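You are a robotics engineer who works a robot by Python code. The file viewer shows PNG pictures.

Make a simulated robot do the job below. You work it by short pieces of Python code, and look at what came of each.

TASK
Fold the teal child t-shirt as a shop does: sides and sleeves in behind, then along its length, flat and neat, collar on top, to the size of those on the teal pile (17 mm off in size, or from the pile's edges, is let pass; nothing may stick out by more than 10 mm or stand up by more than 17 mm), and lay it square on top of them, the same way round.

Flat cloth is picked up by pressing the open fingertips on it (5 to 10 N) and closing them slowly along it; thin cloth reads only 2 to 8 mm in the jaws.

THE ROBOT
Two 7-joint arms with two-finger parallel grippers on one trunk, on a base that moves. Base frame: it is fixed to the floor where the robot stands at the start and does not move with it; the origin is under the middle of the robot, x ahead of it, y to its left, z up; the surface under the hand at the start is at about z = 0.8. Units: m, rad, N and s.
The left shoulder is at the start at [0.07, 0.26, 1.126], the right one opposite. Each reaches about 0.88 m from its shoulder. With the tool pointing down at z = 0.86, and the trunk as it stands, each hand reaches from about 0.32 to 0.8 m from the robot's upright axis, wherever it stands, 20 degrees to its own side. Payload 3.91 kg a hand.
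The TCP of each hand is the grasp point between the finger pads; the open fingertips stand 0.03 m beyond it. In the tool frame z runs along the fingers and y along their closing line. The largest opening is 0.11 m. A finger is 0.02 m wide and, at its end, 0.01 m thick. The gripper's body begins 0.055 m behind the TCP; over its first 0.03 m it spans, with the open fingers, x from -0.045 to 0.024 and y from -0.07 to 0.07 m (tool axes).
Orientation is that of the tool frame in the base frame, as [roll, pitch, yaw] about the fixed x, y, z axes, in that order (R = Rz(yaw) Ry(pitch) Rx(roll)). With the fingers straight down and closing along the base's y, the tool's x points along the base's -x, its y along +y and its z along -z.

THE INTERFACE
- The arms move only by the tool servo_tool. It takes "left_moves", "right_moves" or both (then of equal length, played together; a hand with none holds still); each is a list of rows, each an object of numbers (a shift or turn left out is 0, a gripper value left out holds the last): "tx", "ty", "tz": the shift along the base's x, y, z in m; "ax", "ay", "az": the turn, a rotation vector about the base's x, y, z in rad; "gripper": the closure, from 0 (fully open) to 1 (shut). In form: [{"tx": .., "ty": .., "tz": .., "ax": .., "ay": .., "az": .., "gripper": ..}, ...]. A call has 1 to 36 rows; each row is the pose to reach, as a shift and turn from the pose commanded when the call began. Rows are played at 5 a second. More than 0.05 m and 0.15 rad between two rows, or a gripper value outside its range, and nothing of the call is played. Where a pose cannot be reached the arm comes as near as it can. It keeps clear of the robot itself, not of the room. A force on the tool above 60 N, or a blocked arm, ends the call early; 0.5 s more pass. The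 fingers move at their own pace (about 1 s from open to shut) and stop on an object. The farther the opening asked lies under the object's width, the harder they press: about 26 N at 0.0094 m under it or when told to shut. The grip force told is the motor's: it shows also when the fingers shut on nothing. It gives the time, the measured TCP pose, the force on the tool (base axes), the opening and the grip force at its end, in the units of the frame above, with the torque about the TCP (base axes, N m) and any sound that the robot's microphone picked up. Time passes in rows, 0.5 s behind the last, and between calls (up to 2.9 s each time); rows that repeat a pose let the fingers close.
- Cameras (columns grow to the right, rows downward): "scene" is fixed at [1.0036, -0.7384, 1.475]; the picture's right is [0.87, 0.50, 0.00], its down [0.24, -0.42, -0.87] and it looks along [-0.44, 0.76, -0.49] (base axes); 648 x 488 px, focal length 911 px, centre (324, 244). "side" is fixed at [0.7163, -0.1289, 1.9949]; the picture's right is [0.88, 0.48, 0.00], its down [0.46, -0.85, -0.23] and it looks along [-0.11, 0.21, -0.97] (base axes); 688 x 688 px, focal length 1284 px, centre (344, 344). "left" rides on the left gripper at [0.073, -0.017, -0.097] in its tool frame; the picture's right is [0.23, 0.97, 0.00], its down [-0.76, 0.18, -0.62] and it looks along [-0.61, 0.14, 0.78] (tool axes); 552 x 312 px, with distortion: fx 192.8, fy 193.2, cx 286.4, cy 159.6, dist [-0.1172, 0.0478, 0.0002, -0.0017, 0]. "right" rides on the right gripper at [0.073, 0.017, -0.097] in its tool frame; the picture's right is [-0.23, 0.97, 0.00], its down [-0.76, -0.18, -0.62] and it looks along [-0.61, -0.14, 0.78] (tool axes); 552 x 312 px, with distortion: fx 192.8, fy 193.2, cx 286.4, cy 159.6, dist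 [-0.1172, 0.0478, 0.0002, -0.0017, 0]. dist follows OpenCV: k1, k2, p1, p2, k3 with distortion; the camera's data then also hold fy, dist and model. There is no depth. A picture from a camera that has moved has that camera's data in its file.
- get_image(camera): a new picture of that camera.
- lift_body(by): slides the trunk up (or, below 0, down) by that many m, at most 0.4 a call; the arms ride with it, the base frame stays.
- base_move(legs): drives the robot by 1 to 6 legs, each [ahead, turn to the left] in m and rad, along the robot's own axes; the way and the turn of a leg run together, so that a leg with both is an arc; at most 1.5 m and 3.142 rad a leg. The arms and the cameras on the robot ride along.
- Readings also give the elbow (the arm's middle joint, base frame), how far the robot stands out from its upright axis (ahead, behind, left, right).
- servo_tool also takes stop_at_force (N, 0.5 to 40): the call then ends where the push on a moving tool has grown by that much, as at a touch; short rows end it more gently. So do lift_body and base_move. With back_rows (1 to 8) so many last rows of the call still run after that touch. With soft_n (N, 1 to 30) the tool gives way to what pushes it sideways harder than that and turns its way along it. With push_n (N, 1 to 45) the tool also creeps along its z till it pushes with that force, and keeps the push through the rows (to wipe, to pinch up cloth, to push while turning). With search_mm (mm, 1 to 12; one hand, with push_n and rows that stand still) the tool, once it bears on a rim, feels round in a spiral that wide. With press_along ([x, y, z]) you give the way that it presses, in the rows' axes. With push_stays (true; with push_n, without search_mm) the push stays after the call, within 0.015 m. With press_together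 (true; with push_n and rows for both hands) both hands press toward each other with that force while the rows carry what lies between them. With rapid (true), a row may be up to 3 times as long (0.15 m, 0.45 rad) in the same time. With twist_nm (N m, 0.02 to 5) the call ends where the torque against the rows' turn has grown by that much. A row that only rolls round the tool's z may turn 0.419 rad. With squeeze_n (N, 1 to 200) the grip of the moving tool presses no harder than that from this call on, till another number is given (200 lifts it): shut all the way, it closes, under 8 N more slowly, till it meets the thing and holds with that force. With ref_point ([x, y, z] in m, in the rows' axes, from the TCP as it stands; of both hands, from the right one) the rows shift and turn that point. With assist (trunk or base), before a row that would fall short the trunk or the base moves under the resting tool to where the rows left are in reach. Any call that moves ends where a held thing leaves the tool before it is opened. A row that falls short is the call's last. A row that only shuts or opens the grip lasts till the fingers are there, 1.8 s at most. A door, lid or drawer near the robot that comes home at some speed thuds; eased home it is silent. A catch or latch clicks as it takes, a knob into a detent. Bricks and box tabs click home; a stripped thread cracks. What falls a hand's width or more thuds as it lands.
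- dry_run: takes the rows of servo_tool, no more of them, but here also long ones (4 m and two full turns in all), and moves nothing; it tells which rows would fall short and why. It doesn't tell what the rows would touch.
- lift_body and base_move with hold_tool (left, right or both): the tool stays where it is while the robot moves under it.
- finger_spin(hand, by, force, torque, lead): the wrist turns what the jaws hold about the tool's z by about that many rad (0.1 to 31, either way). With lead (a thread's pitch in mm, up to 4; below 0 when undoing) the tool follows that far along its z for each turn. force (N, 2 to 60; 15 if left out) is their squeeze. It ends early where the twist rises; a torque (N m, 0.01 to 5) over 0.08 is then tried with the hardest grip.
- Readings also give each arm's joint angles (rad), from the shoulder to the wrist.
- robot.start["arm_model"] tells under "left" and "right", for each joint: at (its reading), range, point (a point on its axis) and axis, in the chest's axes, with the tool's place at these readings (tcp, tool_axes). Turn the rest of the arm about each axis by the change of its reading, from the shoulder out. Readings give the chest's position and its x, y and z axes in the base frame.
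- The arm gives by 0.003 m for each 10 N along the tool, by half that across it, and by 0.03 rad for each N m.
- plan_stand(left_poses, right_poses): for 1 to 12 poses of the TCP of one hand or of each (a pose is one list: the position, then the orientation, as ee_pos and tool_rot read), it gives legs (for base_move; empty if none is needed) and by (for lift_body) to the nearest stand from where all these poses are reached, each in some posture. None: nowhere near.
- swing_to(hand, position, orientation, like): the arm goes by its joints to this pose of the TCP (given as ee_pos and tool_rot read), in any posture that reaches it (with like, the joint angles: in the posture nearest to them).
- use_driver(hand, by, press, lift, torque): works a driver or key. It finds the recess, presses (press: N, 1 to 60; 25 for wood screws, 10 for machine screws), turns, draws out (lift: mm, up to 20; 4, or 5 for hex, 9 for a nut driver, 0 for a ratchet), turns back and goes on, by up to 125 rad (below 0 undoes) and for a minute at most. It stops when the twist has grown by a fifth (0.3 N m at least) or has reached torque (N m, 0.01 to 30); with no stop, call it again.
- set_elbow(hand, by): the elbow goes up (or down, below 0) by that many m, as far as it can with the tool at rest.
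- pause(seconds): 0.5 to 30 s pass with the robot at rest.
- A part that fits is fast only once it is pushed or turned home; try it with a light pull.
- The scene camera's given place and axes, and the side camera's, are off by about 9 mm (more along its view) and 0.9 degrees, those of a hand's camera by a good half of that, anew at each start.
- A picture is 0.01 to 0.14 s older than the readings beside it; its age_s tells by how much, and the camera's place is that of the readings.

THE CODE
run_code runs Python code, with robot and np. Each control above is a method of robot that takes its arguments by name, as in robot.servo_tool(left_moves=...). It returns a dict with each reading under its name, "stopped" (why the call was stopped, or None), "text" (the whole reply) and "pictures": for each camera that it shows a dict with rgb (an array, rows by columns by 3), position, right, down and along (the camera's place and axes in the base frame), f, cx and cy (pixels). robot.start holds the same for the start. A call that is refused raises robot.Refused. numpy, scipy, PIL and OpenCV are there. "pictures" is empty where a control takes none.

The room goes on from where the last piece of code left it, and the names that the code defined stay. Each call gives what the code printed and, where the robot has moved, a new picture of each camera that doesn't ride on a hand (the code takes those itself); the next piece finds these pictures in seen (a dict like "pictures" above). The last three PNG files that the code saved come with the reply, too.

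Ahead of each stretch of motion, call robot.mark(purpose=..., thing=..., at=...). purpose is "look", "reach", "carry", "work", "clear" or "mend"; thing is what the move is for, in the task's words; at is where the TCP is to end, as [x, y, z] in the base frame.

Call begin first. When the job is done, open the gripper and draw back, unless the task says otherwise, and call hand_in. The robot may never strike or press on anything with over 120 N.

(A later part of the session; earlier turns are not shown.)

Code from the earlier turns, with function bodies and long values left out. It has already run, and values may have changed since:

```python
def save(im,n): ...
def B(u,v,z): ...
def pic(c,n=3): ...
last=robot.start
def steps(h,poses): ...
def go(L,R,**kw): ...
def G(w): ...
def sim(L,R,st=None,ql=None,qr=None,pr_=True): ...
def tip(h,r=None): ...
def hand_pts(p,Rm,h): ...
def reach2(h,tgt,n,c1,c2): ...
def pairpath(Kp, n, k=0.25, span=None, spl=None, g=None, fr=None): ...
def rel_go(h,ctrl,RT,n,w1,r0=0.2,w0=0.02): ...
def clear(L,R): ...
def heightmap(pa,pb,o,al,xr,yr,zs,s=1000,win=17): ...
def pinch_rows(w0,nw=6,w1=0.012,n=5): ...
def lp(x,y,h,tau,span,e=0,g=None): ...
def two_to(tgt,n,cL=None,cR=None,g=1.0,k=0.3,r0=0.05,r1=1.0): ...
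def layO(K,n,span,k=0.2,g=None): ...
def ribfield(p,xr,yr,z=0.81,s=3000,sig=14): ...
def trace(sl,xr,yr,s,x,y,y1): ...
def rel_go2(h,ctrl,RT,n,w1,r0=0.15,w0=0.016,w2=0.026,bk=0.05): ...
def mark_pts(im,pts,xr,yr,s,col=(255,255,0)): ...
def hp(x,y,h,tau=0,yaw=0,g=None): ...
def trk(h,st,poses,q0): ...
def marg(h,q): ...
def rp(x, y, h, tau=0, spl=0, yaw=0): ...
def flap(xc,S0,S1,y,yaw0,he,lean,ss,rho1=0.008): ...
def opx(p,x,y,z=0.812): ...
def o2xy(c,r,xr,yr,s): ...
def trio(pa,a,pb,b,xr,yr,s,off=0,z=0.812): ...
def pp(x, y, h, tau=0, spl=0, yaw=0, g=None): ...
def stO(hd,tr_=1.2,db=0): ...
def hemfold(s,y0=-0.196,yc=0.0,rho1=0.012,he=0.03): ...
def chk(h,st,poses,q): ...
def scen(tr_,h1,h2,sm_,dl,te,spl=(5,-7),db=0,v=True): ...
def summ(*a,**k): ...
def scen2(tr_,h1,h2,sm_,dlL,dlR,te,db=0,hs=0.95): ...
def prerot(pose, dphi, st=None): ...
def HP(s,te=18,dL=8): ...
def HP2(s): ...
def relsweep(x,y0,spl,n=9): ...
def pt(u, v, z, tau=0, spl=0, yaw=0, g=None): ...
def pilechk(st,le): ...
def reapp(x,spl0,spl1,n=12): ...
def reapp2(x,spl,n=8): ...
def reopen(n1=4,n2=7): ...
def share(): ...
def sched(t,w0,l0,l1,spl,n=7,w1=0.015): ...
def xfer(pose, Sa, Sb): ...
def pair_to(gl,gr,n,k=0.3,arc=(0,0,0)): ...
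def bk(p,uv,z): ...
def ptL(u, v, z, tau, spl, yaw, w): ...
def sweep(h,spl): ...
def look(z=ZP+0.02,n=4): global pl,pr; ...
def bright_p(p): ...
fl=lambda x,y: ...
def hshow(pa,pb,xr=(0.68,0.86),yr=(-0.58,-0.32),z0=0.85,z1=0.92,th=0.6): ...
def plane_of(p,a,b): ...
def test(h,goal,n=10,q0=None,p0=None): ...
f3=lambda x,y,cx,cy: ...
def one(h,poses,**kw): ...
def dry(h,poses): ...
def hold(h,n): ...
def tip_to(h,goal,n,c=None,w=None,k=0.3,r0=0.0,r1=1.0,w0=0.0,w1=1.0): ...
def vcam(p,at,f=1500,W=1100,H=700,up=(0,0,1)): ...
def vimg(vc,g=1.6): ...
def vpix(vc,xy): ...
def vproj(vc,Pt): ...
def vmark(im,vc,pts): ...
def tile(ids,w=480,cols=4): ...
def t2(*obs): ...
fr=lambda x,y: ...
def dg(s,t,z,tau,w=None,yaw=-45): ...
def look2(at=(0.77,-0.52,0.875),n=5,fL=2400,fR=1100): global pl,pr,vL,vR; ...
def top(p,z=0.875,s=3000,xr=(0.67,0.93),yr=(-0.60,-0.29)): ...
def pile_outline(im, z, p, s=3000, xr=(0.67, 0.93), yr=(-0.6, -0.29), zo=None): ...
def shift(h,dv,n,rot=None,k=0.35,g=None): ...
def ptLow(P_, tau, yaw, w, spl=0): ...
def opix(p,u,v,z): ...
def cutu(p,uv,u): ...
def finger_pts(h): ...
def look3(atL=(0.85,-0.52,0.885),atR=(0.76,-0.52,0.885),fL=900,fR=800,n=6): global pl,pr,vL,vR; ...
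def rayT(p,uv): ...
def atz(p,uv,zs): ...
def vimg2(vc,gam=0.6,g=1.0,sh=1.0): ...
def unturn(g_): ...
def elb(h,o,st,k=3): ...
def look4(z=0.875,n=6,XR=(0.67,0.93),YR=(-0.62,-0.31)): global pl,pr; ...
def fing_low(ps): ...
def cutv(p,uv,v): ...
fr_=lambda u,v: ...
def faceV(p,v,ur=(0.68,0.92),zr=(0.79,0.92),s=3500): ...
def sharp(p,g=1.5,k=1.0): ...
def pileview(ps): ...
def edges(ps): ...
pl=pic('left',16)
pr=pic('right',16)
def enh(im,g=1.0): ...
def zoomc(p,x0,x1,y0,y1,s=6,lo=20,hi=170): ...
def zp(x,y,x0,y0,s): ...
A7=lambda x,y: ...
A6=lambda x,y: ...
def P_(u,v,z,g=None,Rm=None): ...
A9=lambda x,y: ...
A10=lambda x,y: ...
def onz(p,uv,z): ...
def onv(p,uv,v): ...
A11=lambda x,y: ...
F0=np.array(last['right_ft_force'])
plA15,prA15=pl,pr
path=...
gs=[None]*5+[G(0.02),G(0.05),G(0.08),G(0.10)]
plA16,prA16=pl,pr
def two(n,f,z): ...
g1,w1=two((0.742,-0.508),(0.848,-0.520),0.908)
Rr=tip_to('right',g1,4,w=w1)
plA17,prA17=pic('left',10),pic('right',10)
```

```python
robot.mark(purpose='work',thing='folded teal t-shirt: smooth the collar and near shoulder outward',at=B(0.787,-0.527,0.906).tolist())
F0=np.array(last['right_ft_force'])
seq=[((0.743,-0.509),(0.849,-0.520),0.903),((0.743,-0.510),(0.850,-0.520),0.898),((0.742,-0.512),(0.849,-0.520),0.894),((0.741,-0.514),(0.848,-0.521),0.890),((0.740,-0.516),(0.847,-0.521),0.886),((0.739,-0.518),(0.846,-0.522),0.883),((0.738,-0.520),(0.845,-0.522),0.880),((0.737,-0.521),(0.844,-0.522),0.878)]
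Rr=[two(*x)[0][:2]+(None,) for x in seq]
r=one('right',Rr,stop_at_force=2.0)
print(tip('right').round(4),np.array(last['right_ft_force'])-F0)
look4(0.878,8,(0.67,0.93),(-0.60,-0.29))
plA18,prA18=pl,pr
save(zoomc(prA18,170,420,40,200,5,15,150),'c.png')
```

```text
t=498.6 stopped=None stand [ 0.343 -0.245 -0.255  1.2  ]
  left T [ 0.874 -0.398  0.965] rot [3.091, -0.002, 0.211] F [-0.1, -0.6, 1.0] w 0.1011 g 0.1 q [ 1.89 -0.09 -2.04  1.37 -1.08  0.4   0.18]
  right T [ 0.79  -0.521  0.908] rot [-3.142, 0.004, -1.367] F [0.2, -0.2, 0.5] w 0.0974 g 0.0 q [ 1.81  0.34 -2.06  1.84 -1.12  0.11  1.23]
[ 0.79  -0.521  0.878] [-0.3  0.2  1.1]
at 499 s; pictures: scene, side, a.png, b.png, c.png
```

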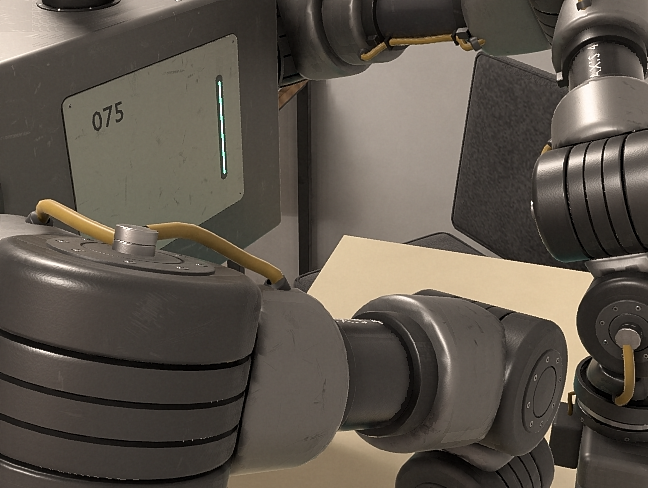

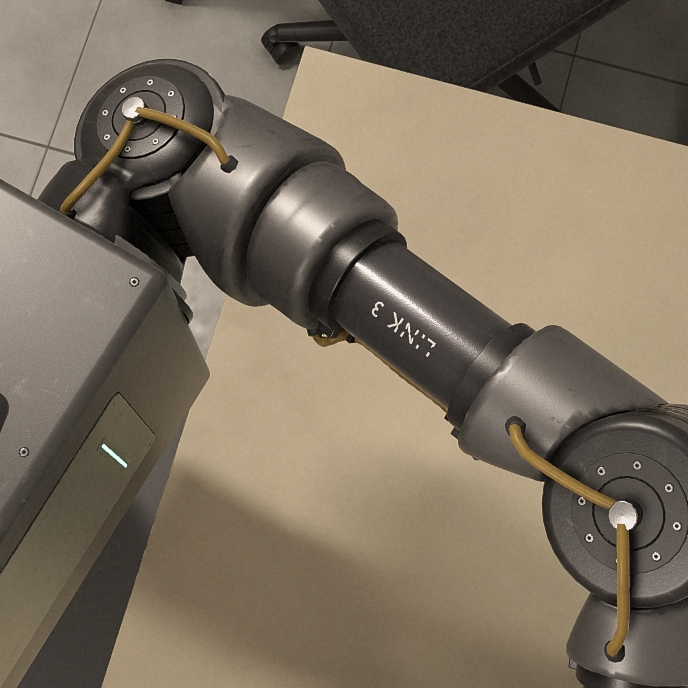

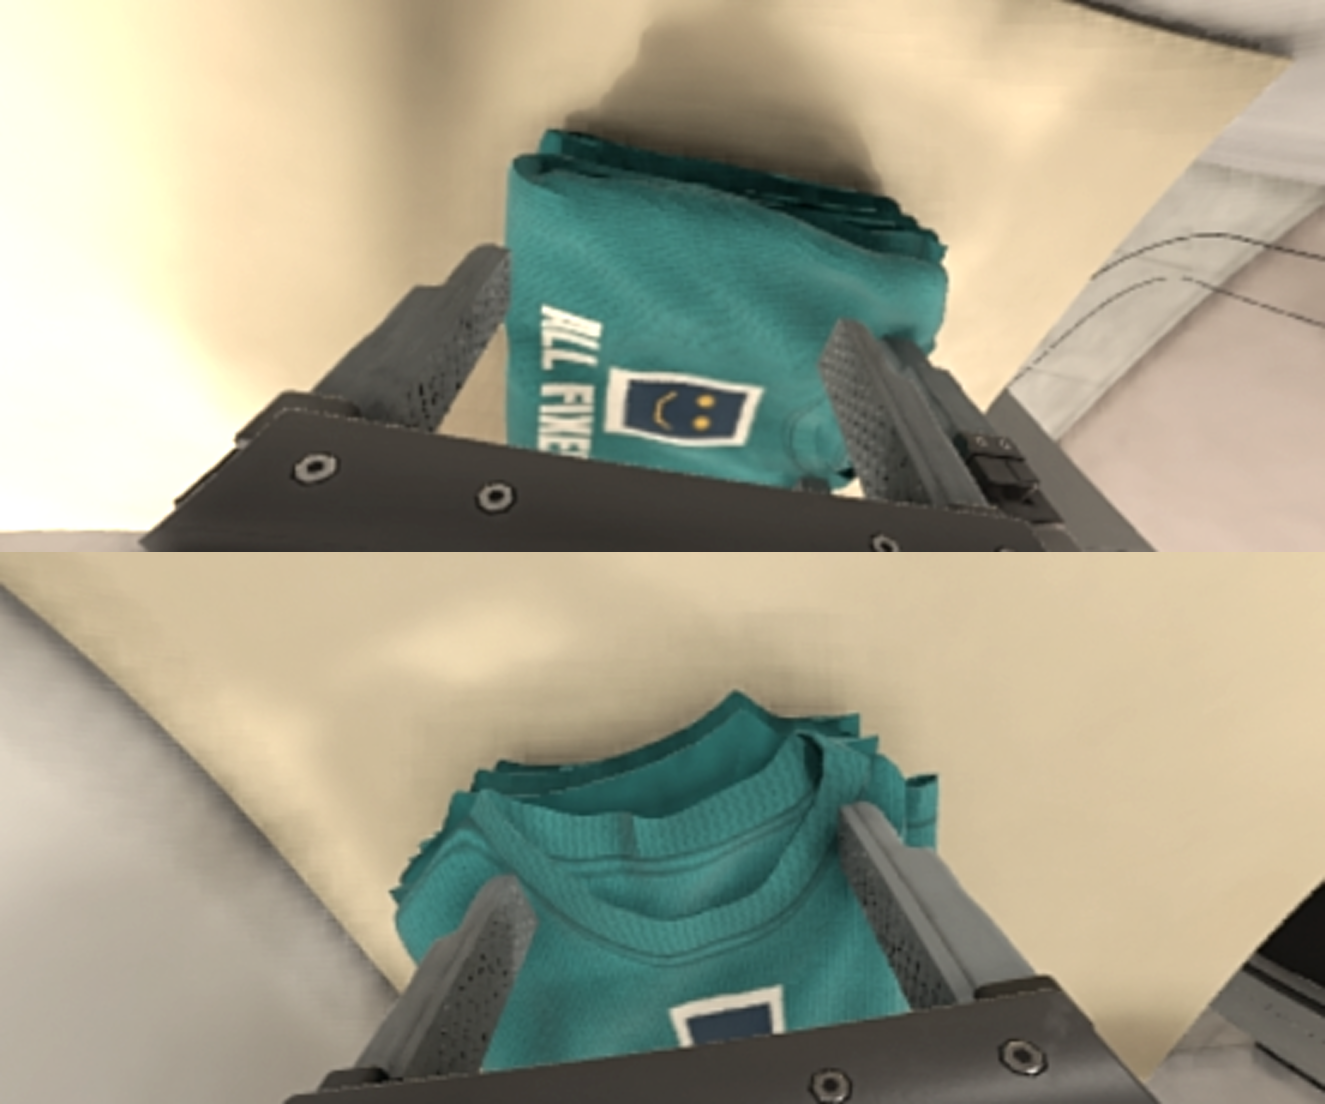

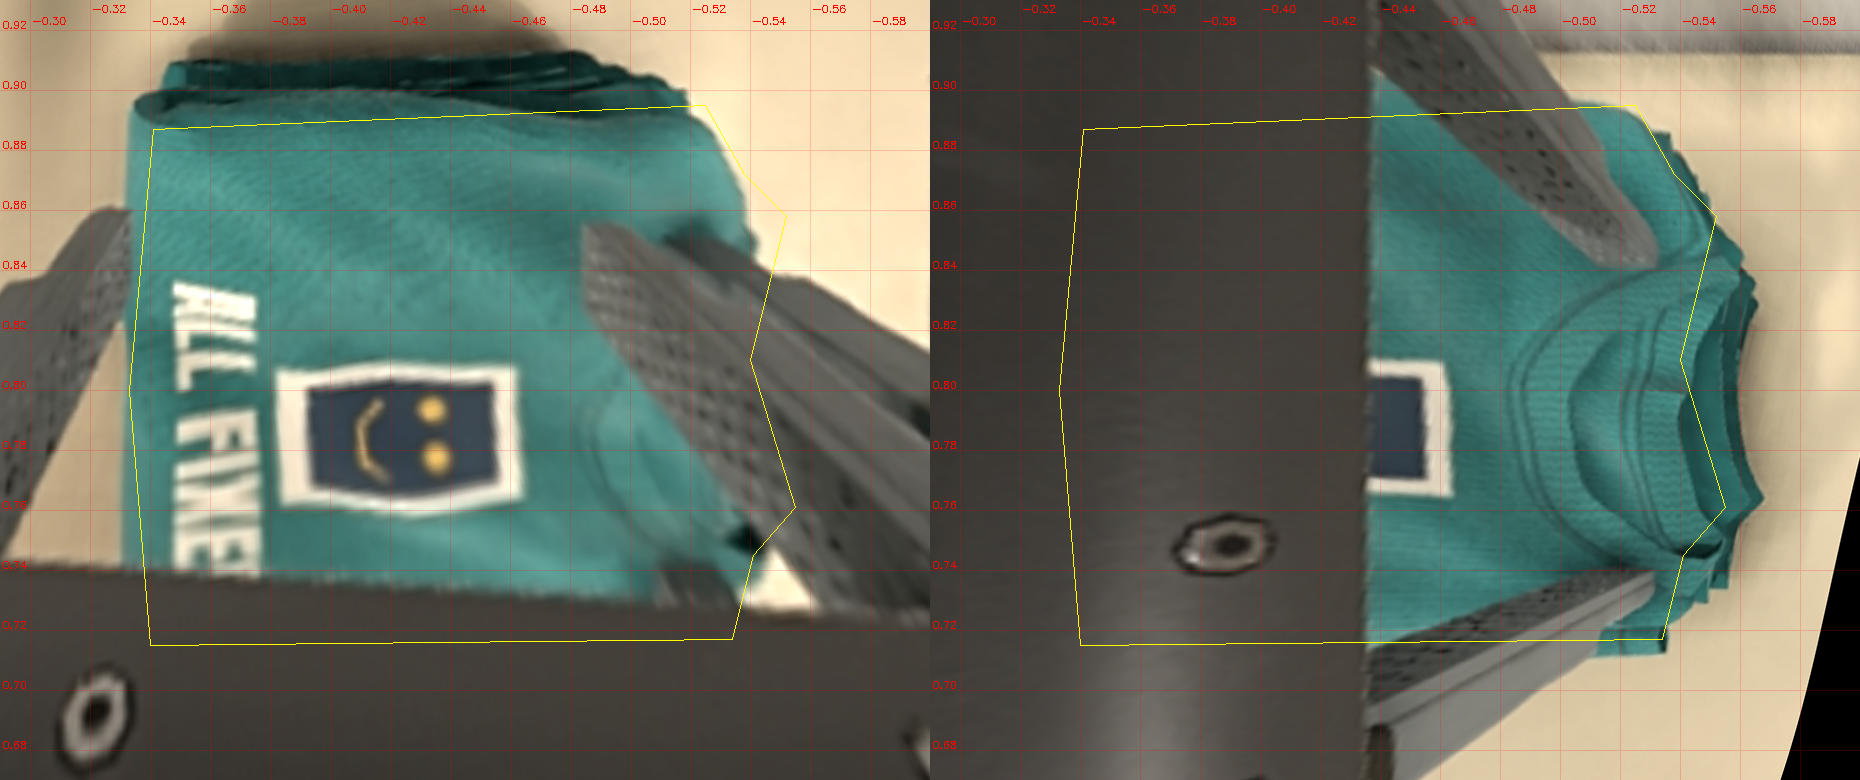

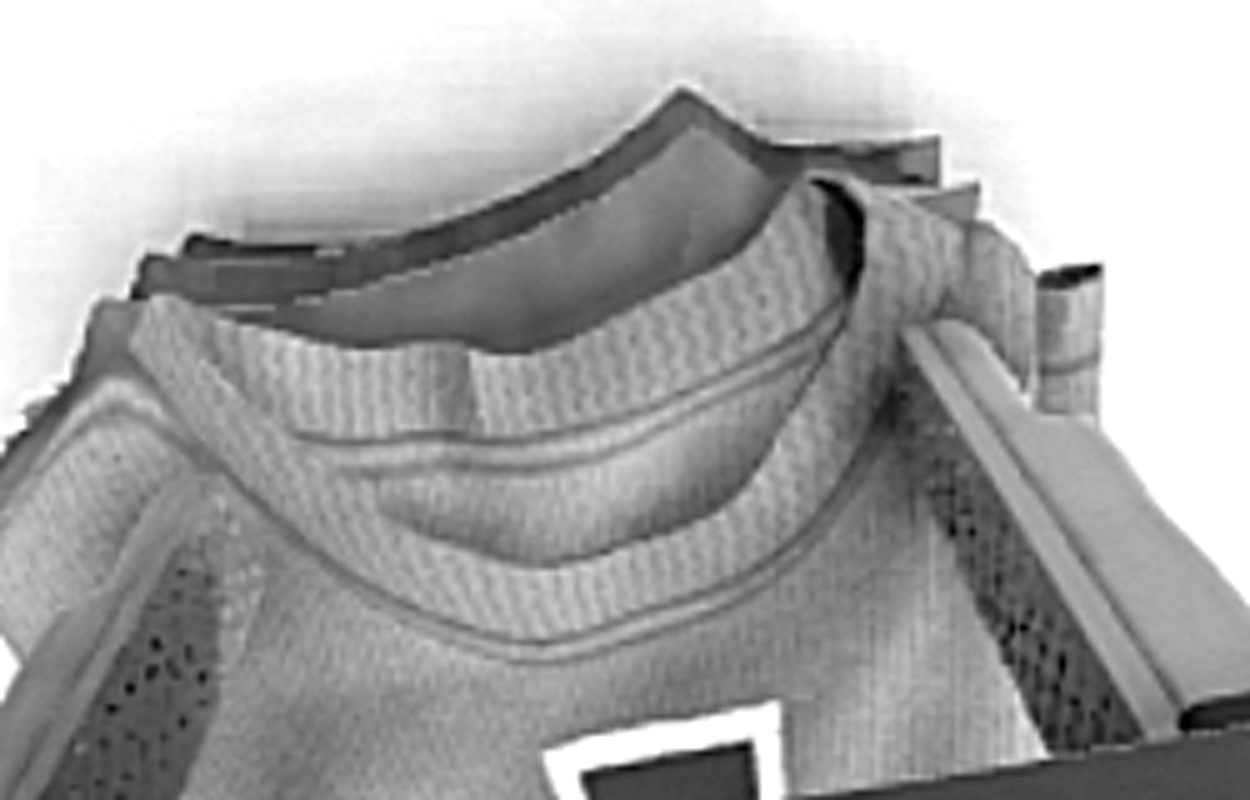

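```python
seq=[((0.736,-0.5215),(0.844,-0.5225),0.8775),((0.733,-0.5225),(0.8445,-0.523),0.877),((0.730,-0.5235),(0.845,-0.524),0.8768),((0.7275,-0.5245),(0.846,-0.5245),0.8765),((0.7262,-0.525),(0.8462,-0.525),0.8763),((0.726,-0.525),(0.846,-0.525),0.8763)]
Rr=[two(*x)[0] for x in seq]
r=one('right',Rr)
print(tip('right').round(4),np.array(last['right_ft_force'])-F0)
look4(0.878,8,(0.67,0.93),(-0.60,-0.29))
plA19,prA19=pl,pr
save(zoomc(prA19,170,420,40,200,5,15,150),'c.png')
```

```text
t=500.2 stopped=None stand [ 0.343 -0.245 -0.255  1.2  ]
  left T [ 0.874 -0.398  0.965] rot [3.091, -0.002, 0.211] F [-0.1, -0.4, 0.9] w 0.1011 g 0.0 q [ 1.89 -0.09 -2.04  1.37 -1.08  0.4   0.18]
  right T [ 0.786 -0.525  0.907] rot [-3.14, -0.003, -1.36] F [0.7, 0.2, -0.2] w 0.1084 g 0.1 q [ 1.81  0.35 -2.06  1.86 -1.12  0.1   1.23]
[ 0.786 -0.525  0.877] [0.2 0.6 0.4]
at 501 s; pictures: scene, side, a.png, b.png, c.png
```

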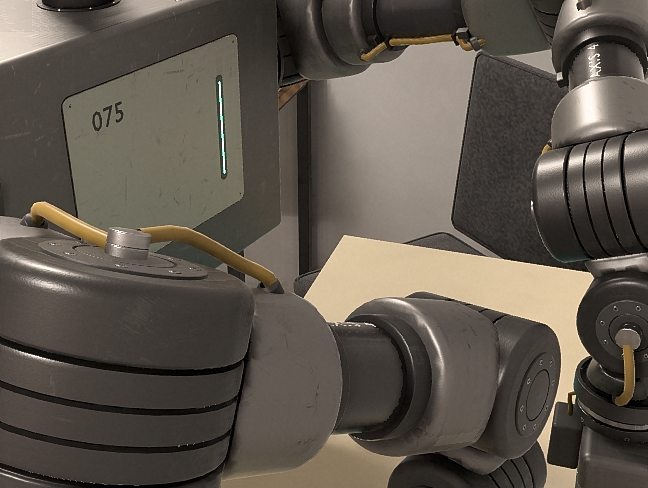

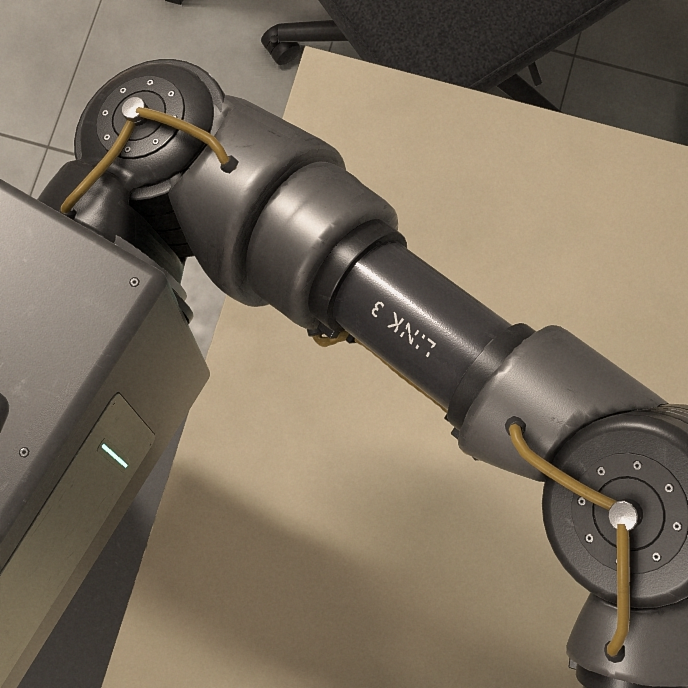

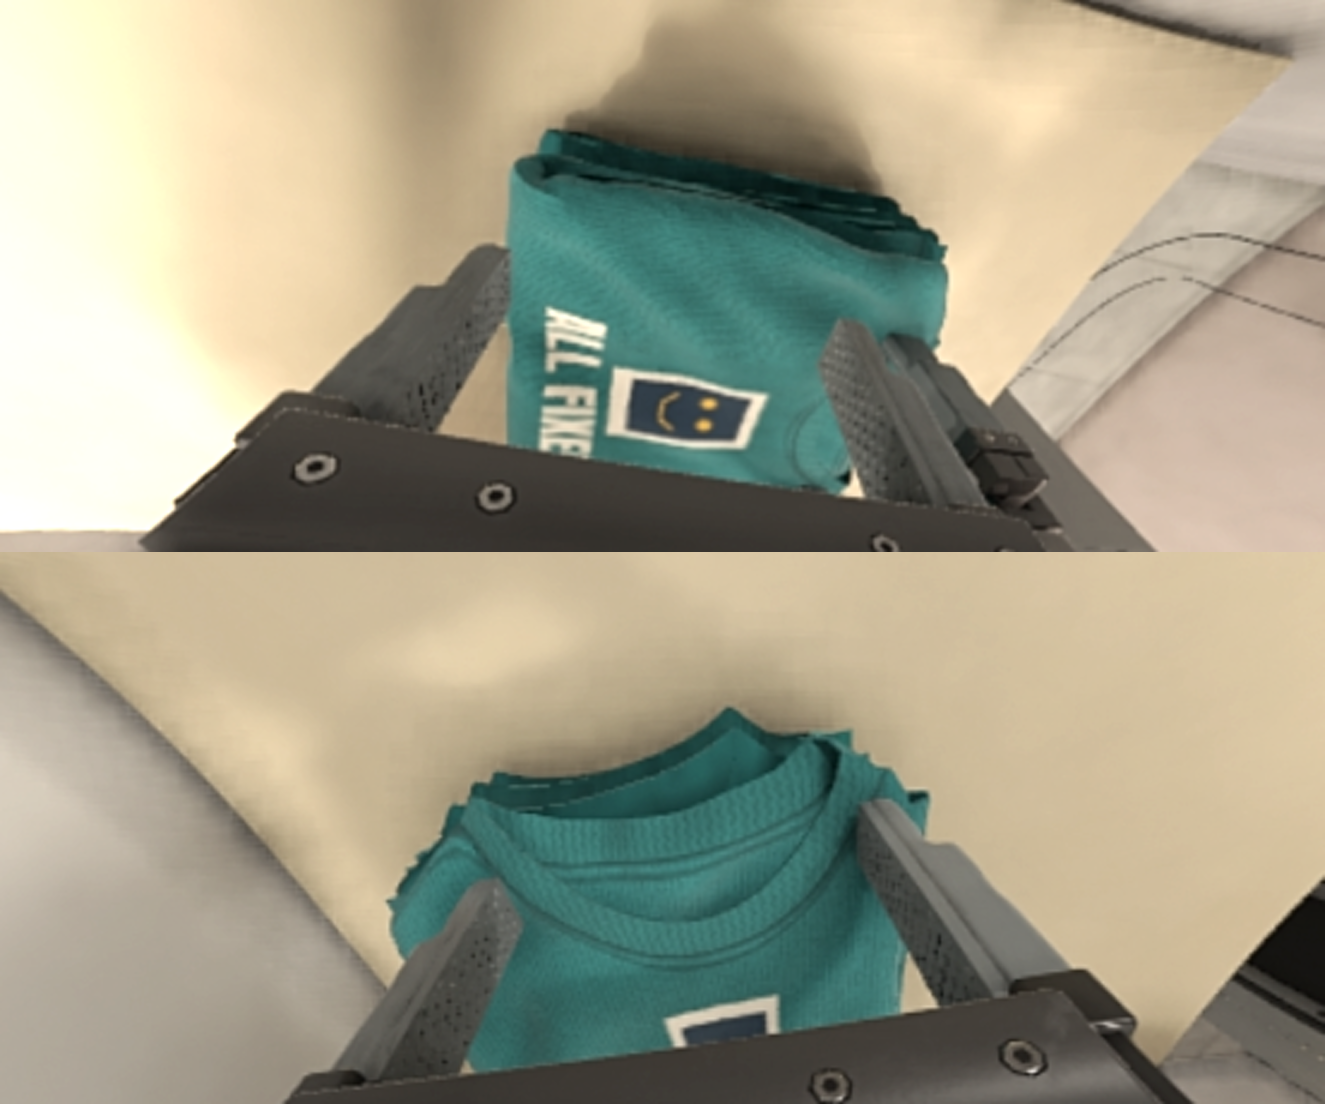

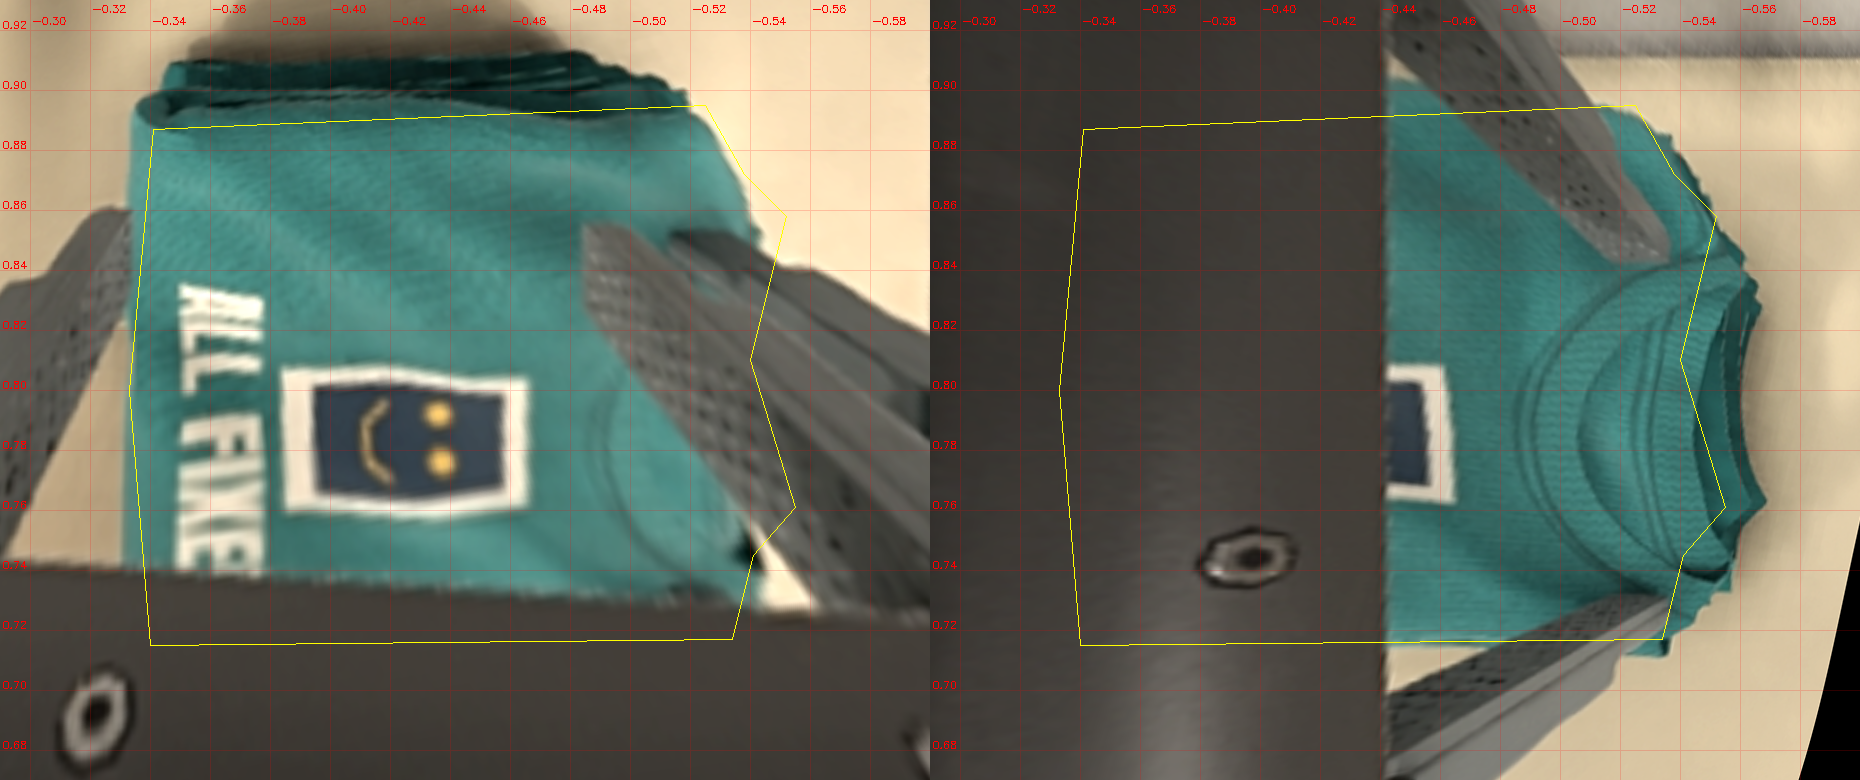

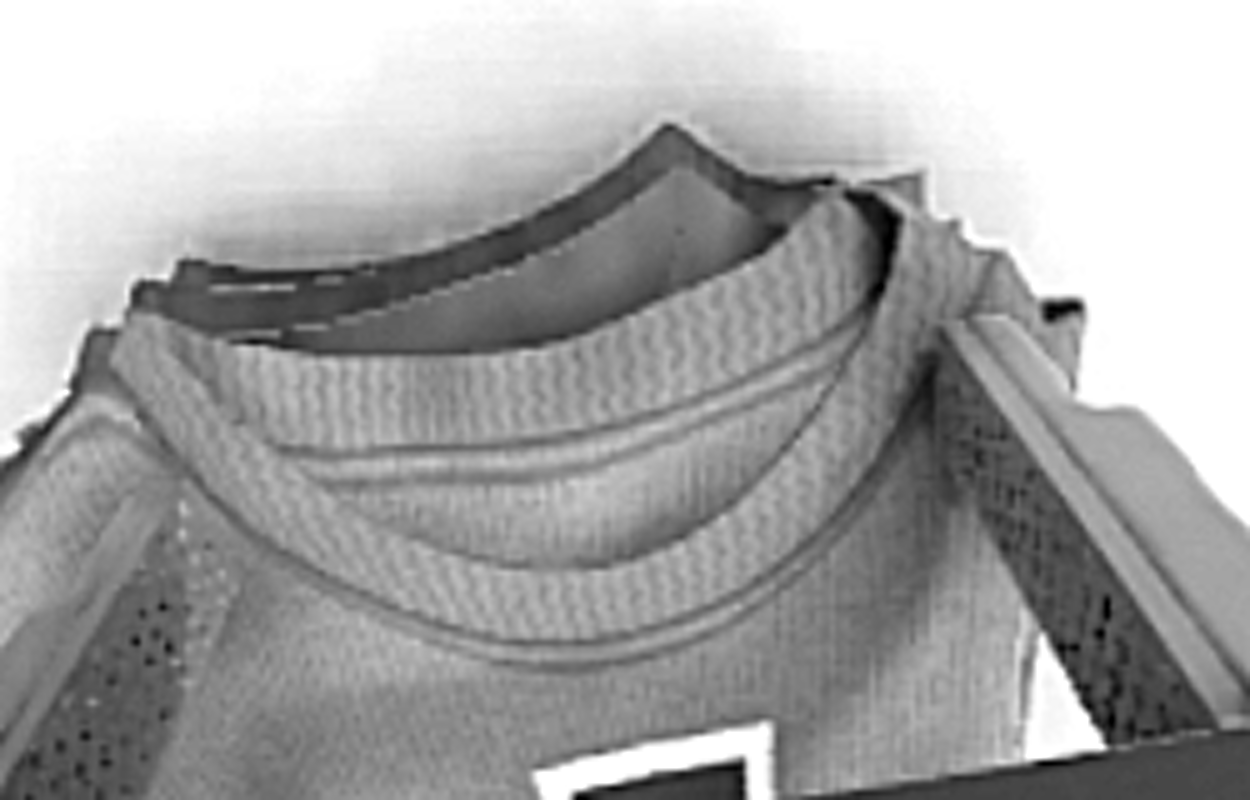

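```python
Lr=tip_to('left',pt(0.874,-0.388,0.902,0,0,0),3,w=0.066)
print(steps('left',Lr),clear(Lr,hold('right',3))); _=sim(Lr,hold('right',3))
Ld=[pt(0.874-0.004*s,-0.388,0.902-0.025*s,0,0,0) for s in np.linspace(0.1,1,10)]
print(clear(Ld,hold('right',10))); print(max(hand_pts(x[0],x[1],'left')[:,0].max() for x in Lr+Ld))
robot.mark(purpose='work',thing='folded teal t-shirt: pat the far side flat',at=B(0.870,-0.388,0.908).tolist())
r=one('left',Lr)
FL0=np.array(last['left_ft_force'])
r=one('left',Ld,stop_at_force=3.0)
print(tip('left').round(4),np.array(last['left_ft_force'])-FL0)
look4(0.878,8,(0.67,0.93),(-0.60,-0.29))
plA20,prA20=pl,pr
```

```text
(np.float64(0.015060455204645606), 0.021967367227018884) [0.039, 0.042, 0.044]
Lerr 0.0 Rerr 0.0 armdist 0.156 q end [ 1.8  -0.1  -2.03  1.32 -1.16  0.34  0.12] [ 1.78  0.35 -2.02  1.84 -1.16  0.09  1.21]
[0.044, 0.044, 0.043, 0.043, 0.043, 0.044, 0.044, 0.044, 0.043, 0.043]
0.974
t=501.8 stopped=None stand [ 0.343 -0.245 -0.255  1.2  ]
  left T [ 0.874 -0.388  0.932] rot [-3.14, 0.0, 0.211] F [0.0, -0.3, 0.8] w 0.0664 g 0.0 q [ 1.84 -0.12 -2.09  1.35 -1.09  0.38  0.16]
  right T [ 0.786 -0.525  0.907] rot [-3.14, -0.004, -1.358] F [0.6, -0.1, 0.1] w 0.1086 g 0.1 q [ 1.81  0.35 -2.06  1.86 -1.12  0.1   1.23]
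t=504.2 stopped=None stand [ 0.343 -0.245 -0.255  1.2  ]
  left T [ 0.87  -0.388  0.908] rot [-3.14, 0.002, 0.22] F [0.2, -0.5, 2.4] w 0.0664 g 0.0 q [ 1.79 -0.12 -2.1   1.34 -1.08  0.33  0.18]
  right T [ 0.786 -0.525  0.907] rot [-3.14, -0.004, -1.358] F [0.6, 0.2, 0.4] w 0.1086 g 0.1 q [ 1.81  0.35 -2.06  1.86 -1.12  0.1   1.23]
[ 0.87  -0.388  0.878] [ 0.2 -0.2  1.6]
at 505 s; pictures: scene, side, a.png, b.png
```

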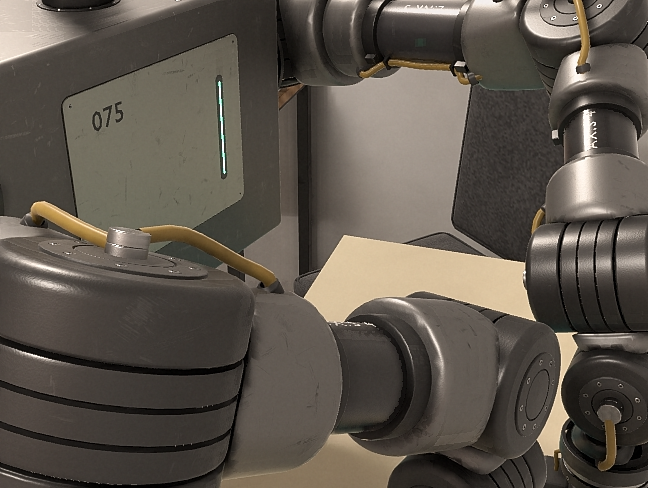

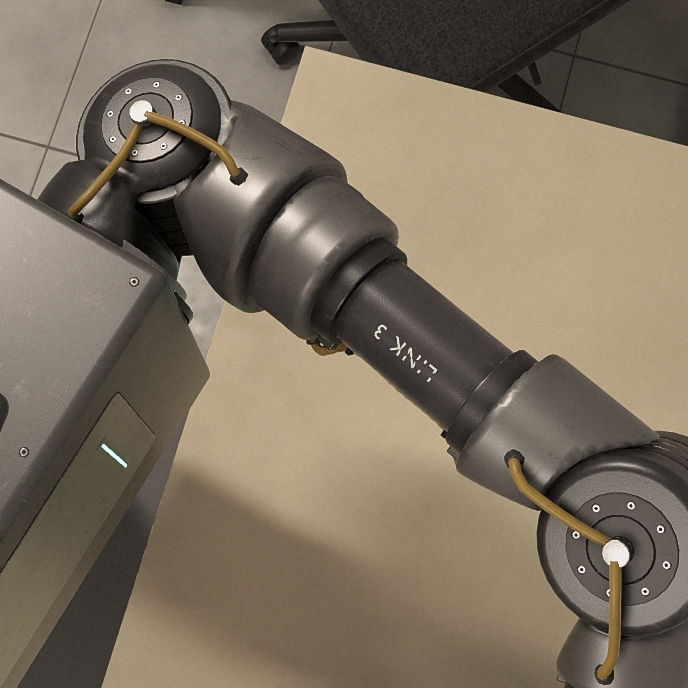

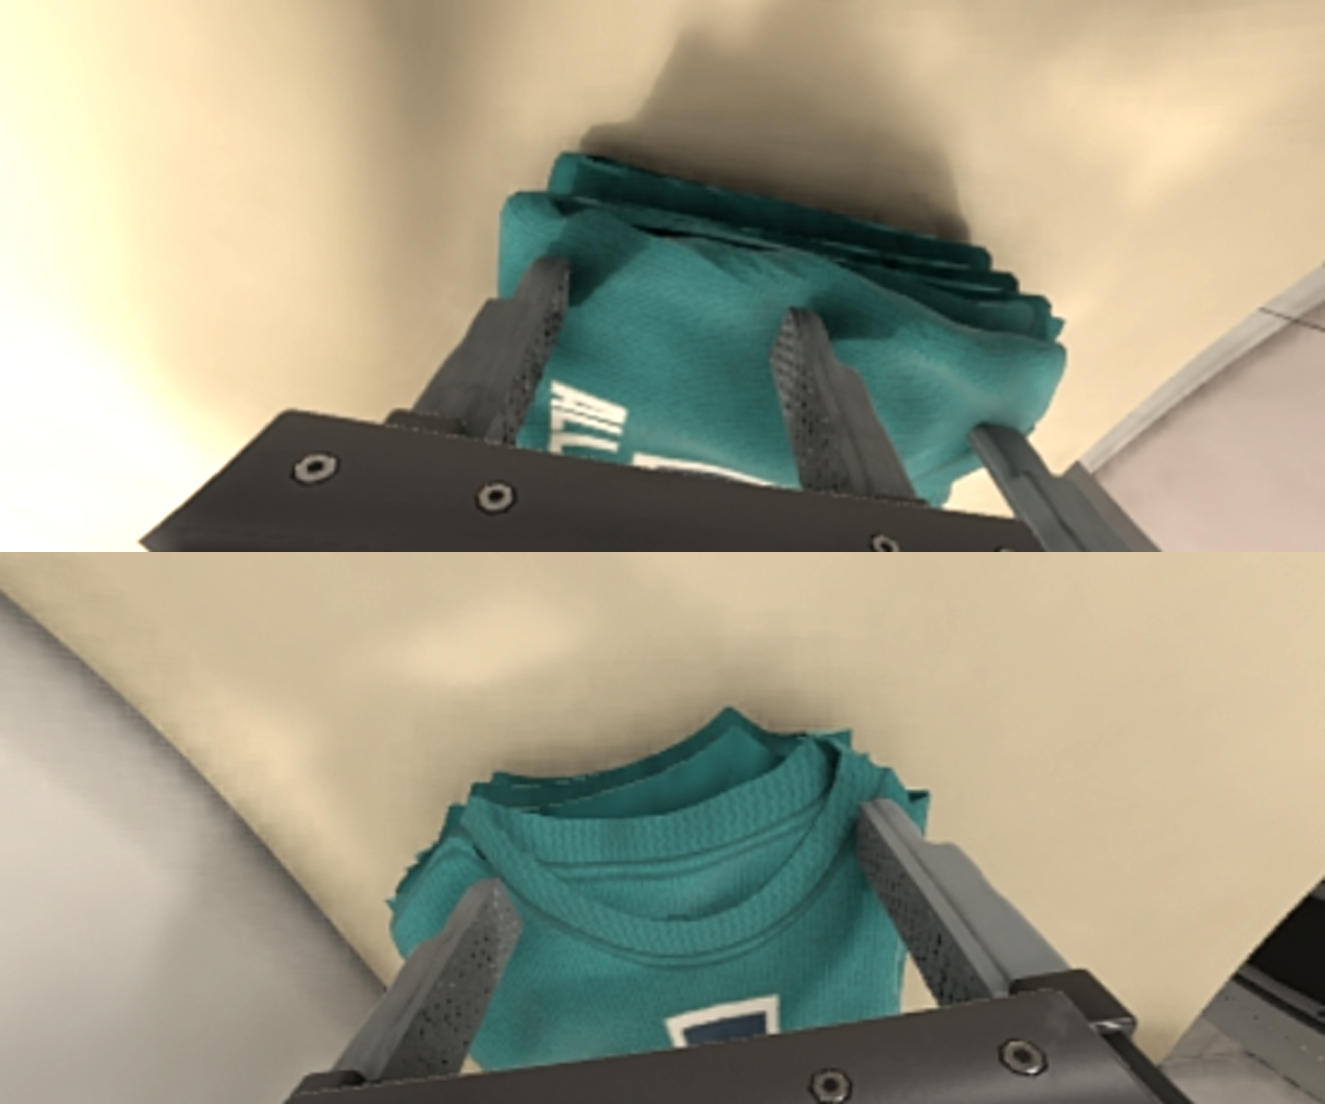

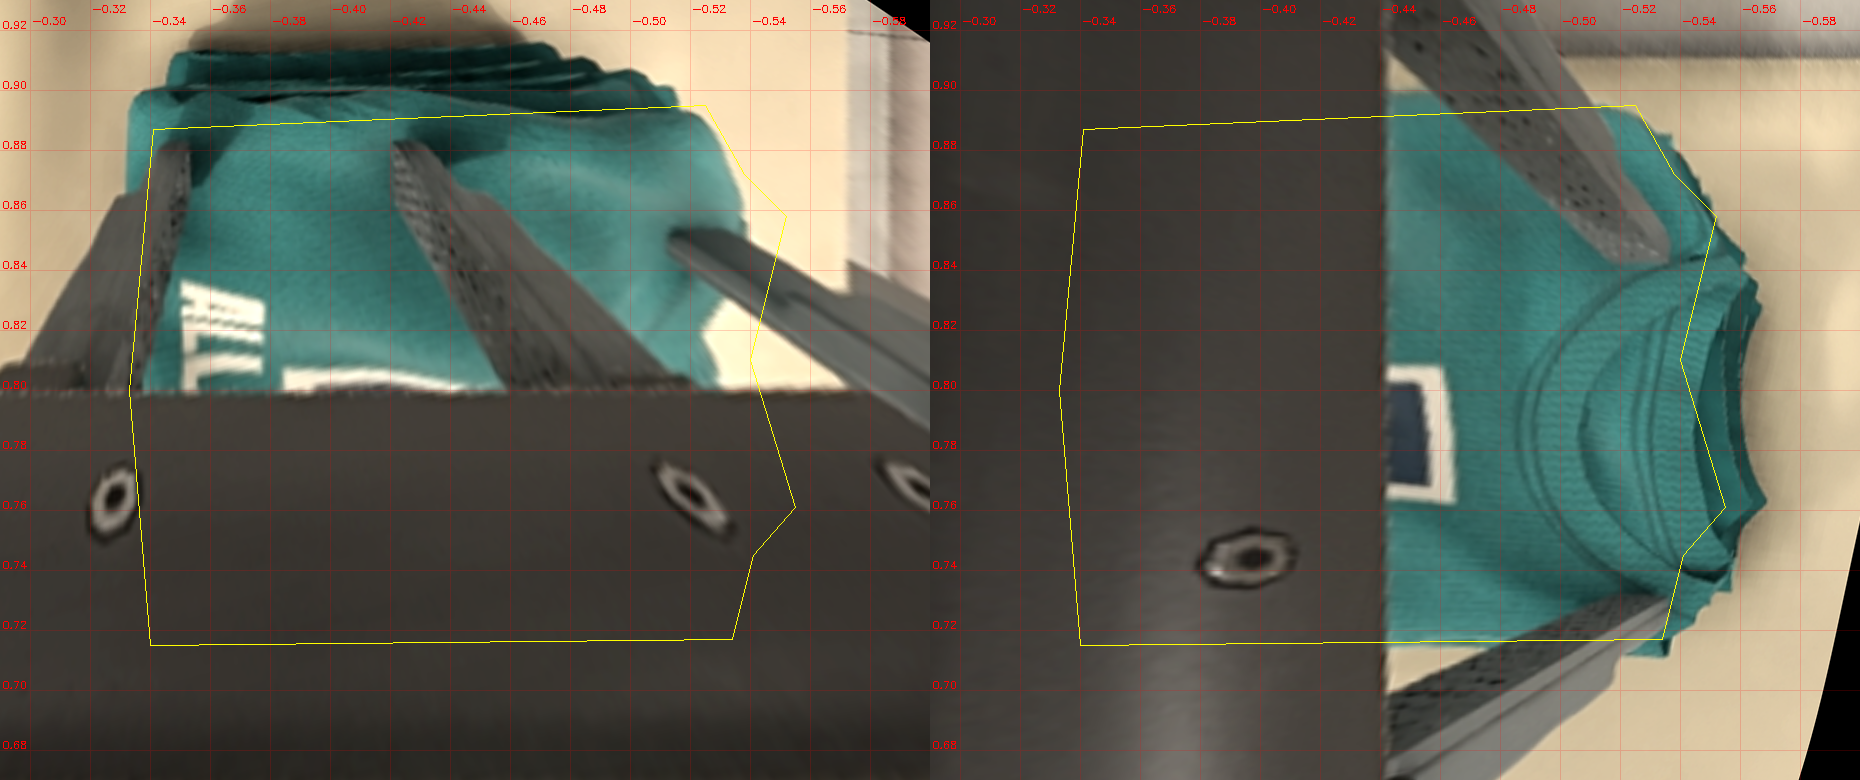

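```python
r=one('left',shift('left',(0,0,-0.004),4,k=0.01),stop_at_force=2.5)
print(tip('left').round(4),np.array(last['left_ft_force'])-FL0)
robot.mark(purpose='clear',thing='folded teal t-shirt',at=B(0.73,-0.50,1.0).tolist())
tl=tip('left'); tr=tip('right')
Lr=tip_to('left',pt(0.862,-0.345,0.975,8,0,0),7,c=[(tl[0],tl[1],0.92),(tl[0],tl[1],0.94)],w=0.108,w0=0.4,w1=1.0)
Rr=tip_to('right',pt(0.735,-0.505,0.975,0,0,-90),7,c=[(tr[0],tr[1],0.92),(tr[0],tr[1],0.95)])
print(steps('left',Lr),steps('right',Rr),clear(Lr,Rr)); _=sim(Lr,Rr)
r=go(Lr,Rr)
look4(0.878,10,(0.67,0.93),(-0.60,-0.29))
plA21,prA21=pl,pr
save(zoomc(prA21,170,350,30,200,6,15,150),'c.png')
```

```text
t=505.7 stopped=None stand [ 0.343 -0.245 -0.255  1.2  ]
  left T [ 0.871 -0.388  0.905] rot [3.142, 0.0, 0.222] F [0.1, -0.3, 5.0] w 0.0661 g 0.1 q [ 1.78 -0.12 -2.1   1.34 -1.07  0.33  0.17]
  right T [ 0.786 -0.525  0.907] rot [-3.14, -0.004, -1.358] F [0.7, -0.1, 0.0] w 0.1086 g 0.0 q [ 1.81  0.35 -2.06  1.86 -1.12  0.1   1.23]
[ 0.871 -0.388  0.875] [0.1 0.  4.2]
(np.float64(0.021301634487355777), 0.02643375907083672) (np.float64(0.022357488779339036), 0.0008853112829622123) [0.044, 0.046, 0.05, 0.055, 0.065, 0.078, 0.085]
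Lerr 0.0 Rerr 0.0 armdist 0.161 q end [ 1.93  0.15 -1.91  1.67 -1.11  0.3   0.23] [ 2.04  0.38 -1.98  2.11 -1.15  0.26  1.44]
t=507.9 stopped=None stand [ 0.343 -0.245 -0.255  1.201]
  left T [ 0.861 -0.341  1.003] rot [3.002, 0.004, 0.215] F [-0.1, -0.6, 0.8] w 0.107 g 0.1 q [ 1.94  0.15 -1.94  1.68 -1.08  0.3   0.25]
  right T [ 0.735 -0.505  1.005] rot [-3.14, 0.004, -1.349] F [0.1, -0.2, -0.7] w 0.1086 g 0.0 q [ 2.01  0.39 -1.94  2.12 -1.19  0.25  1.44]
at 508 s; pictures: scene, side, a.png, b.png, c.png
```

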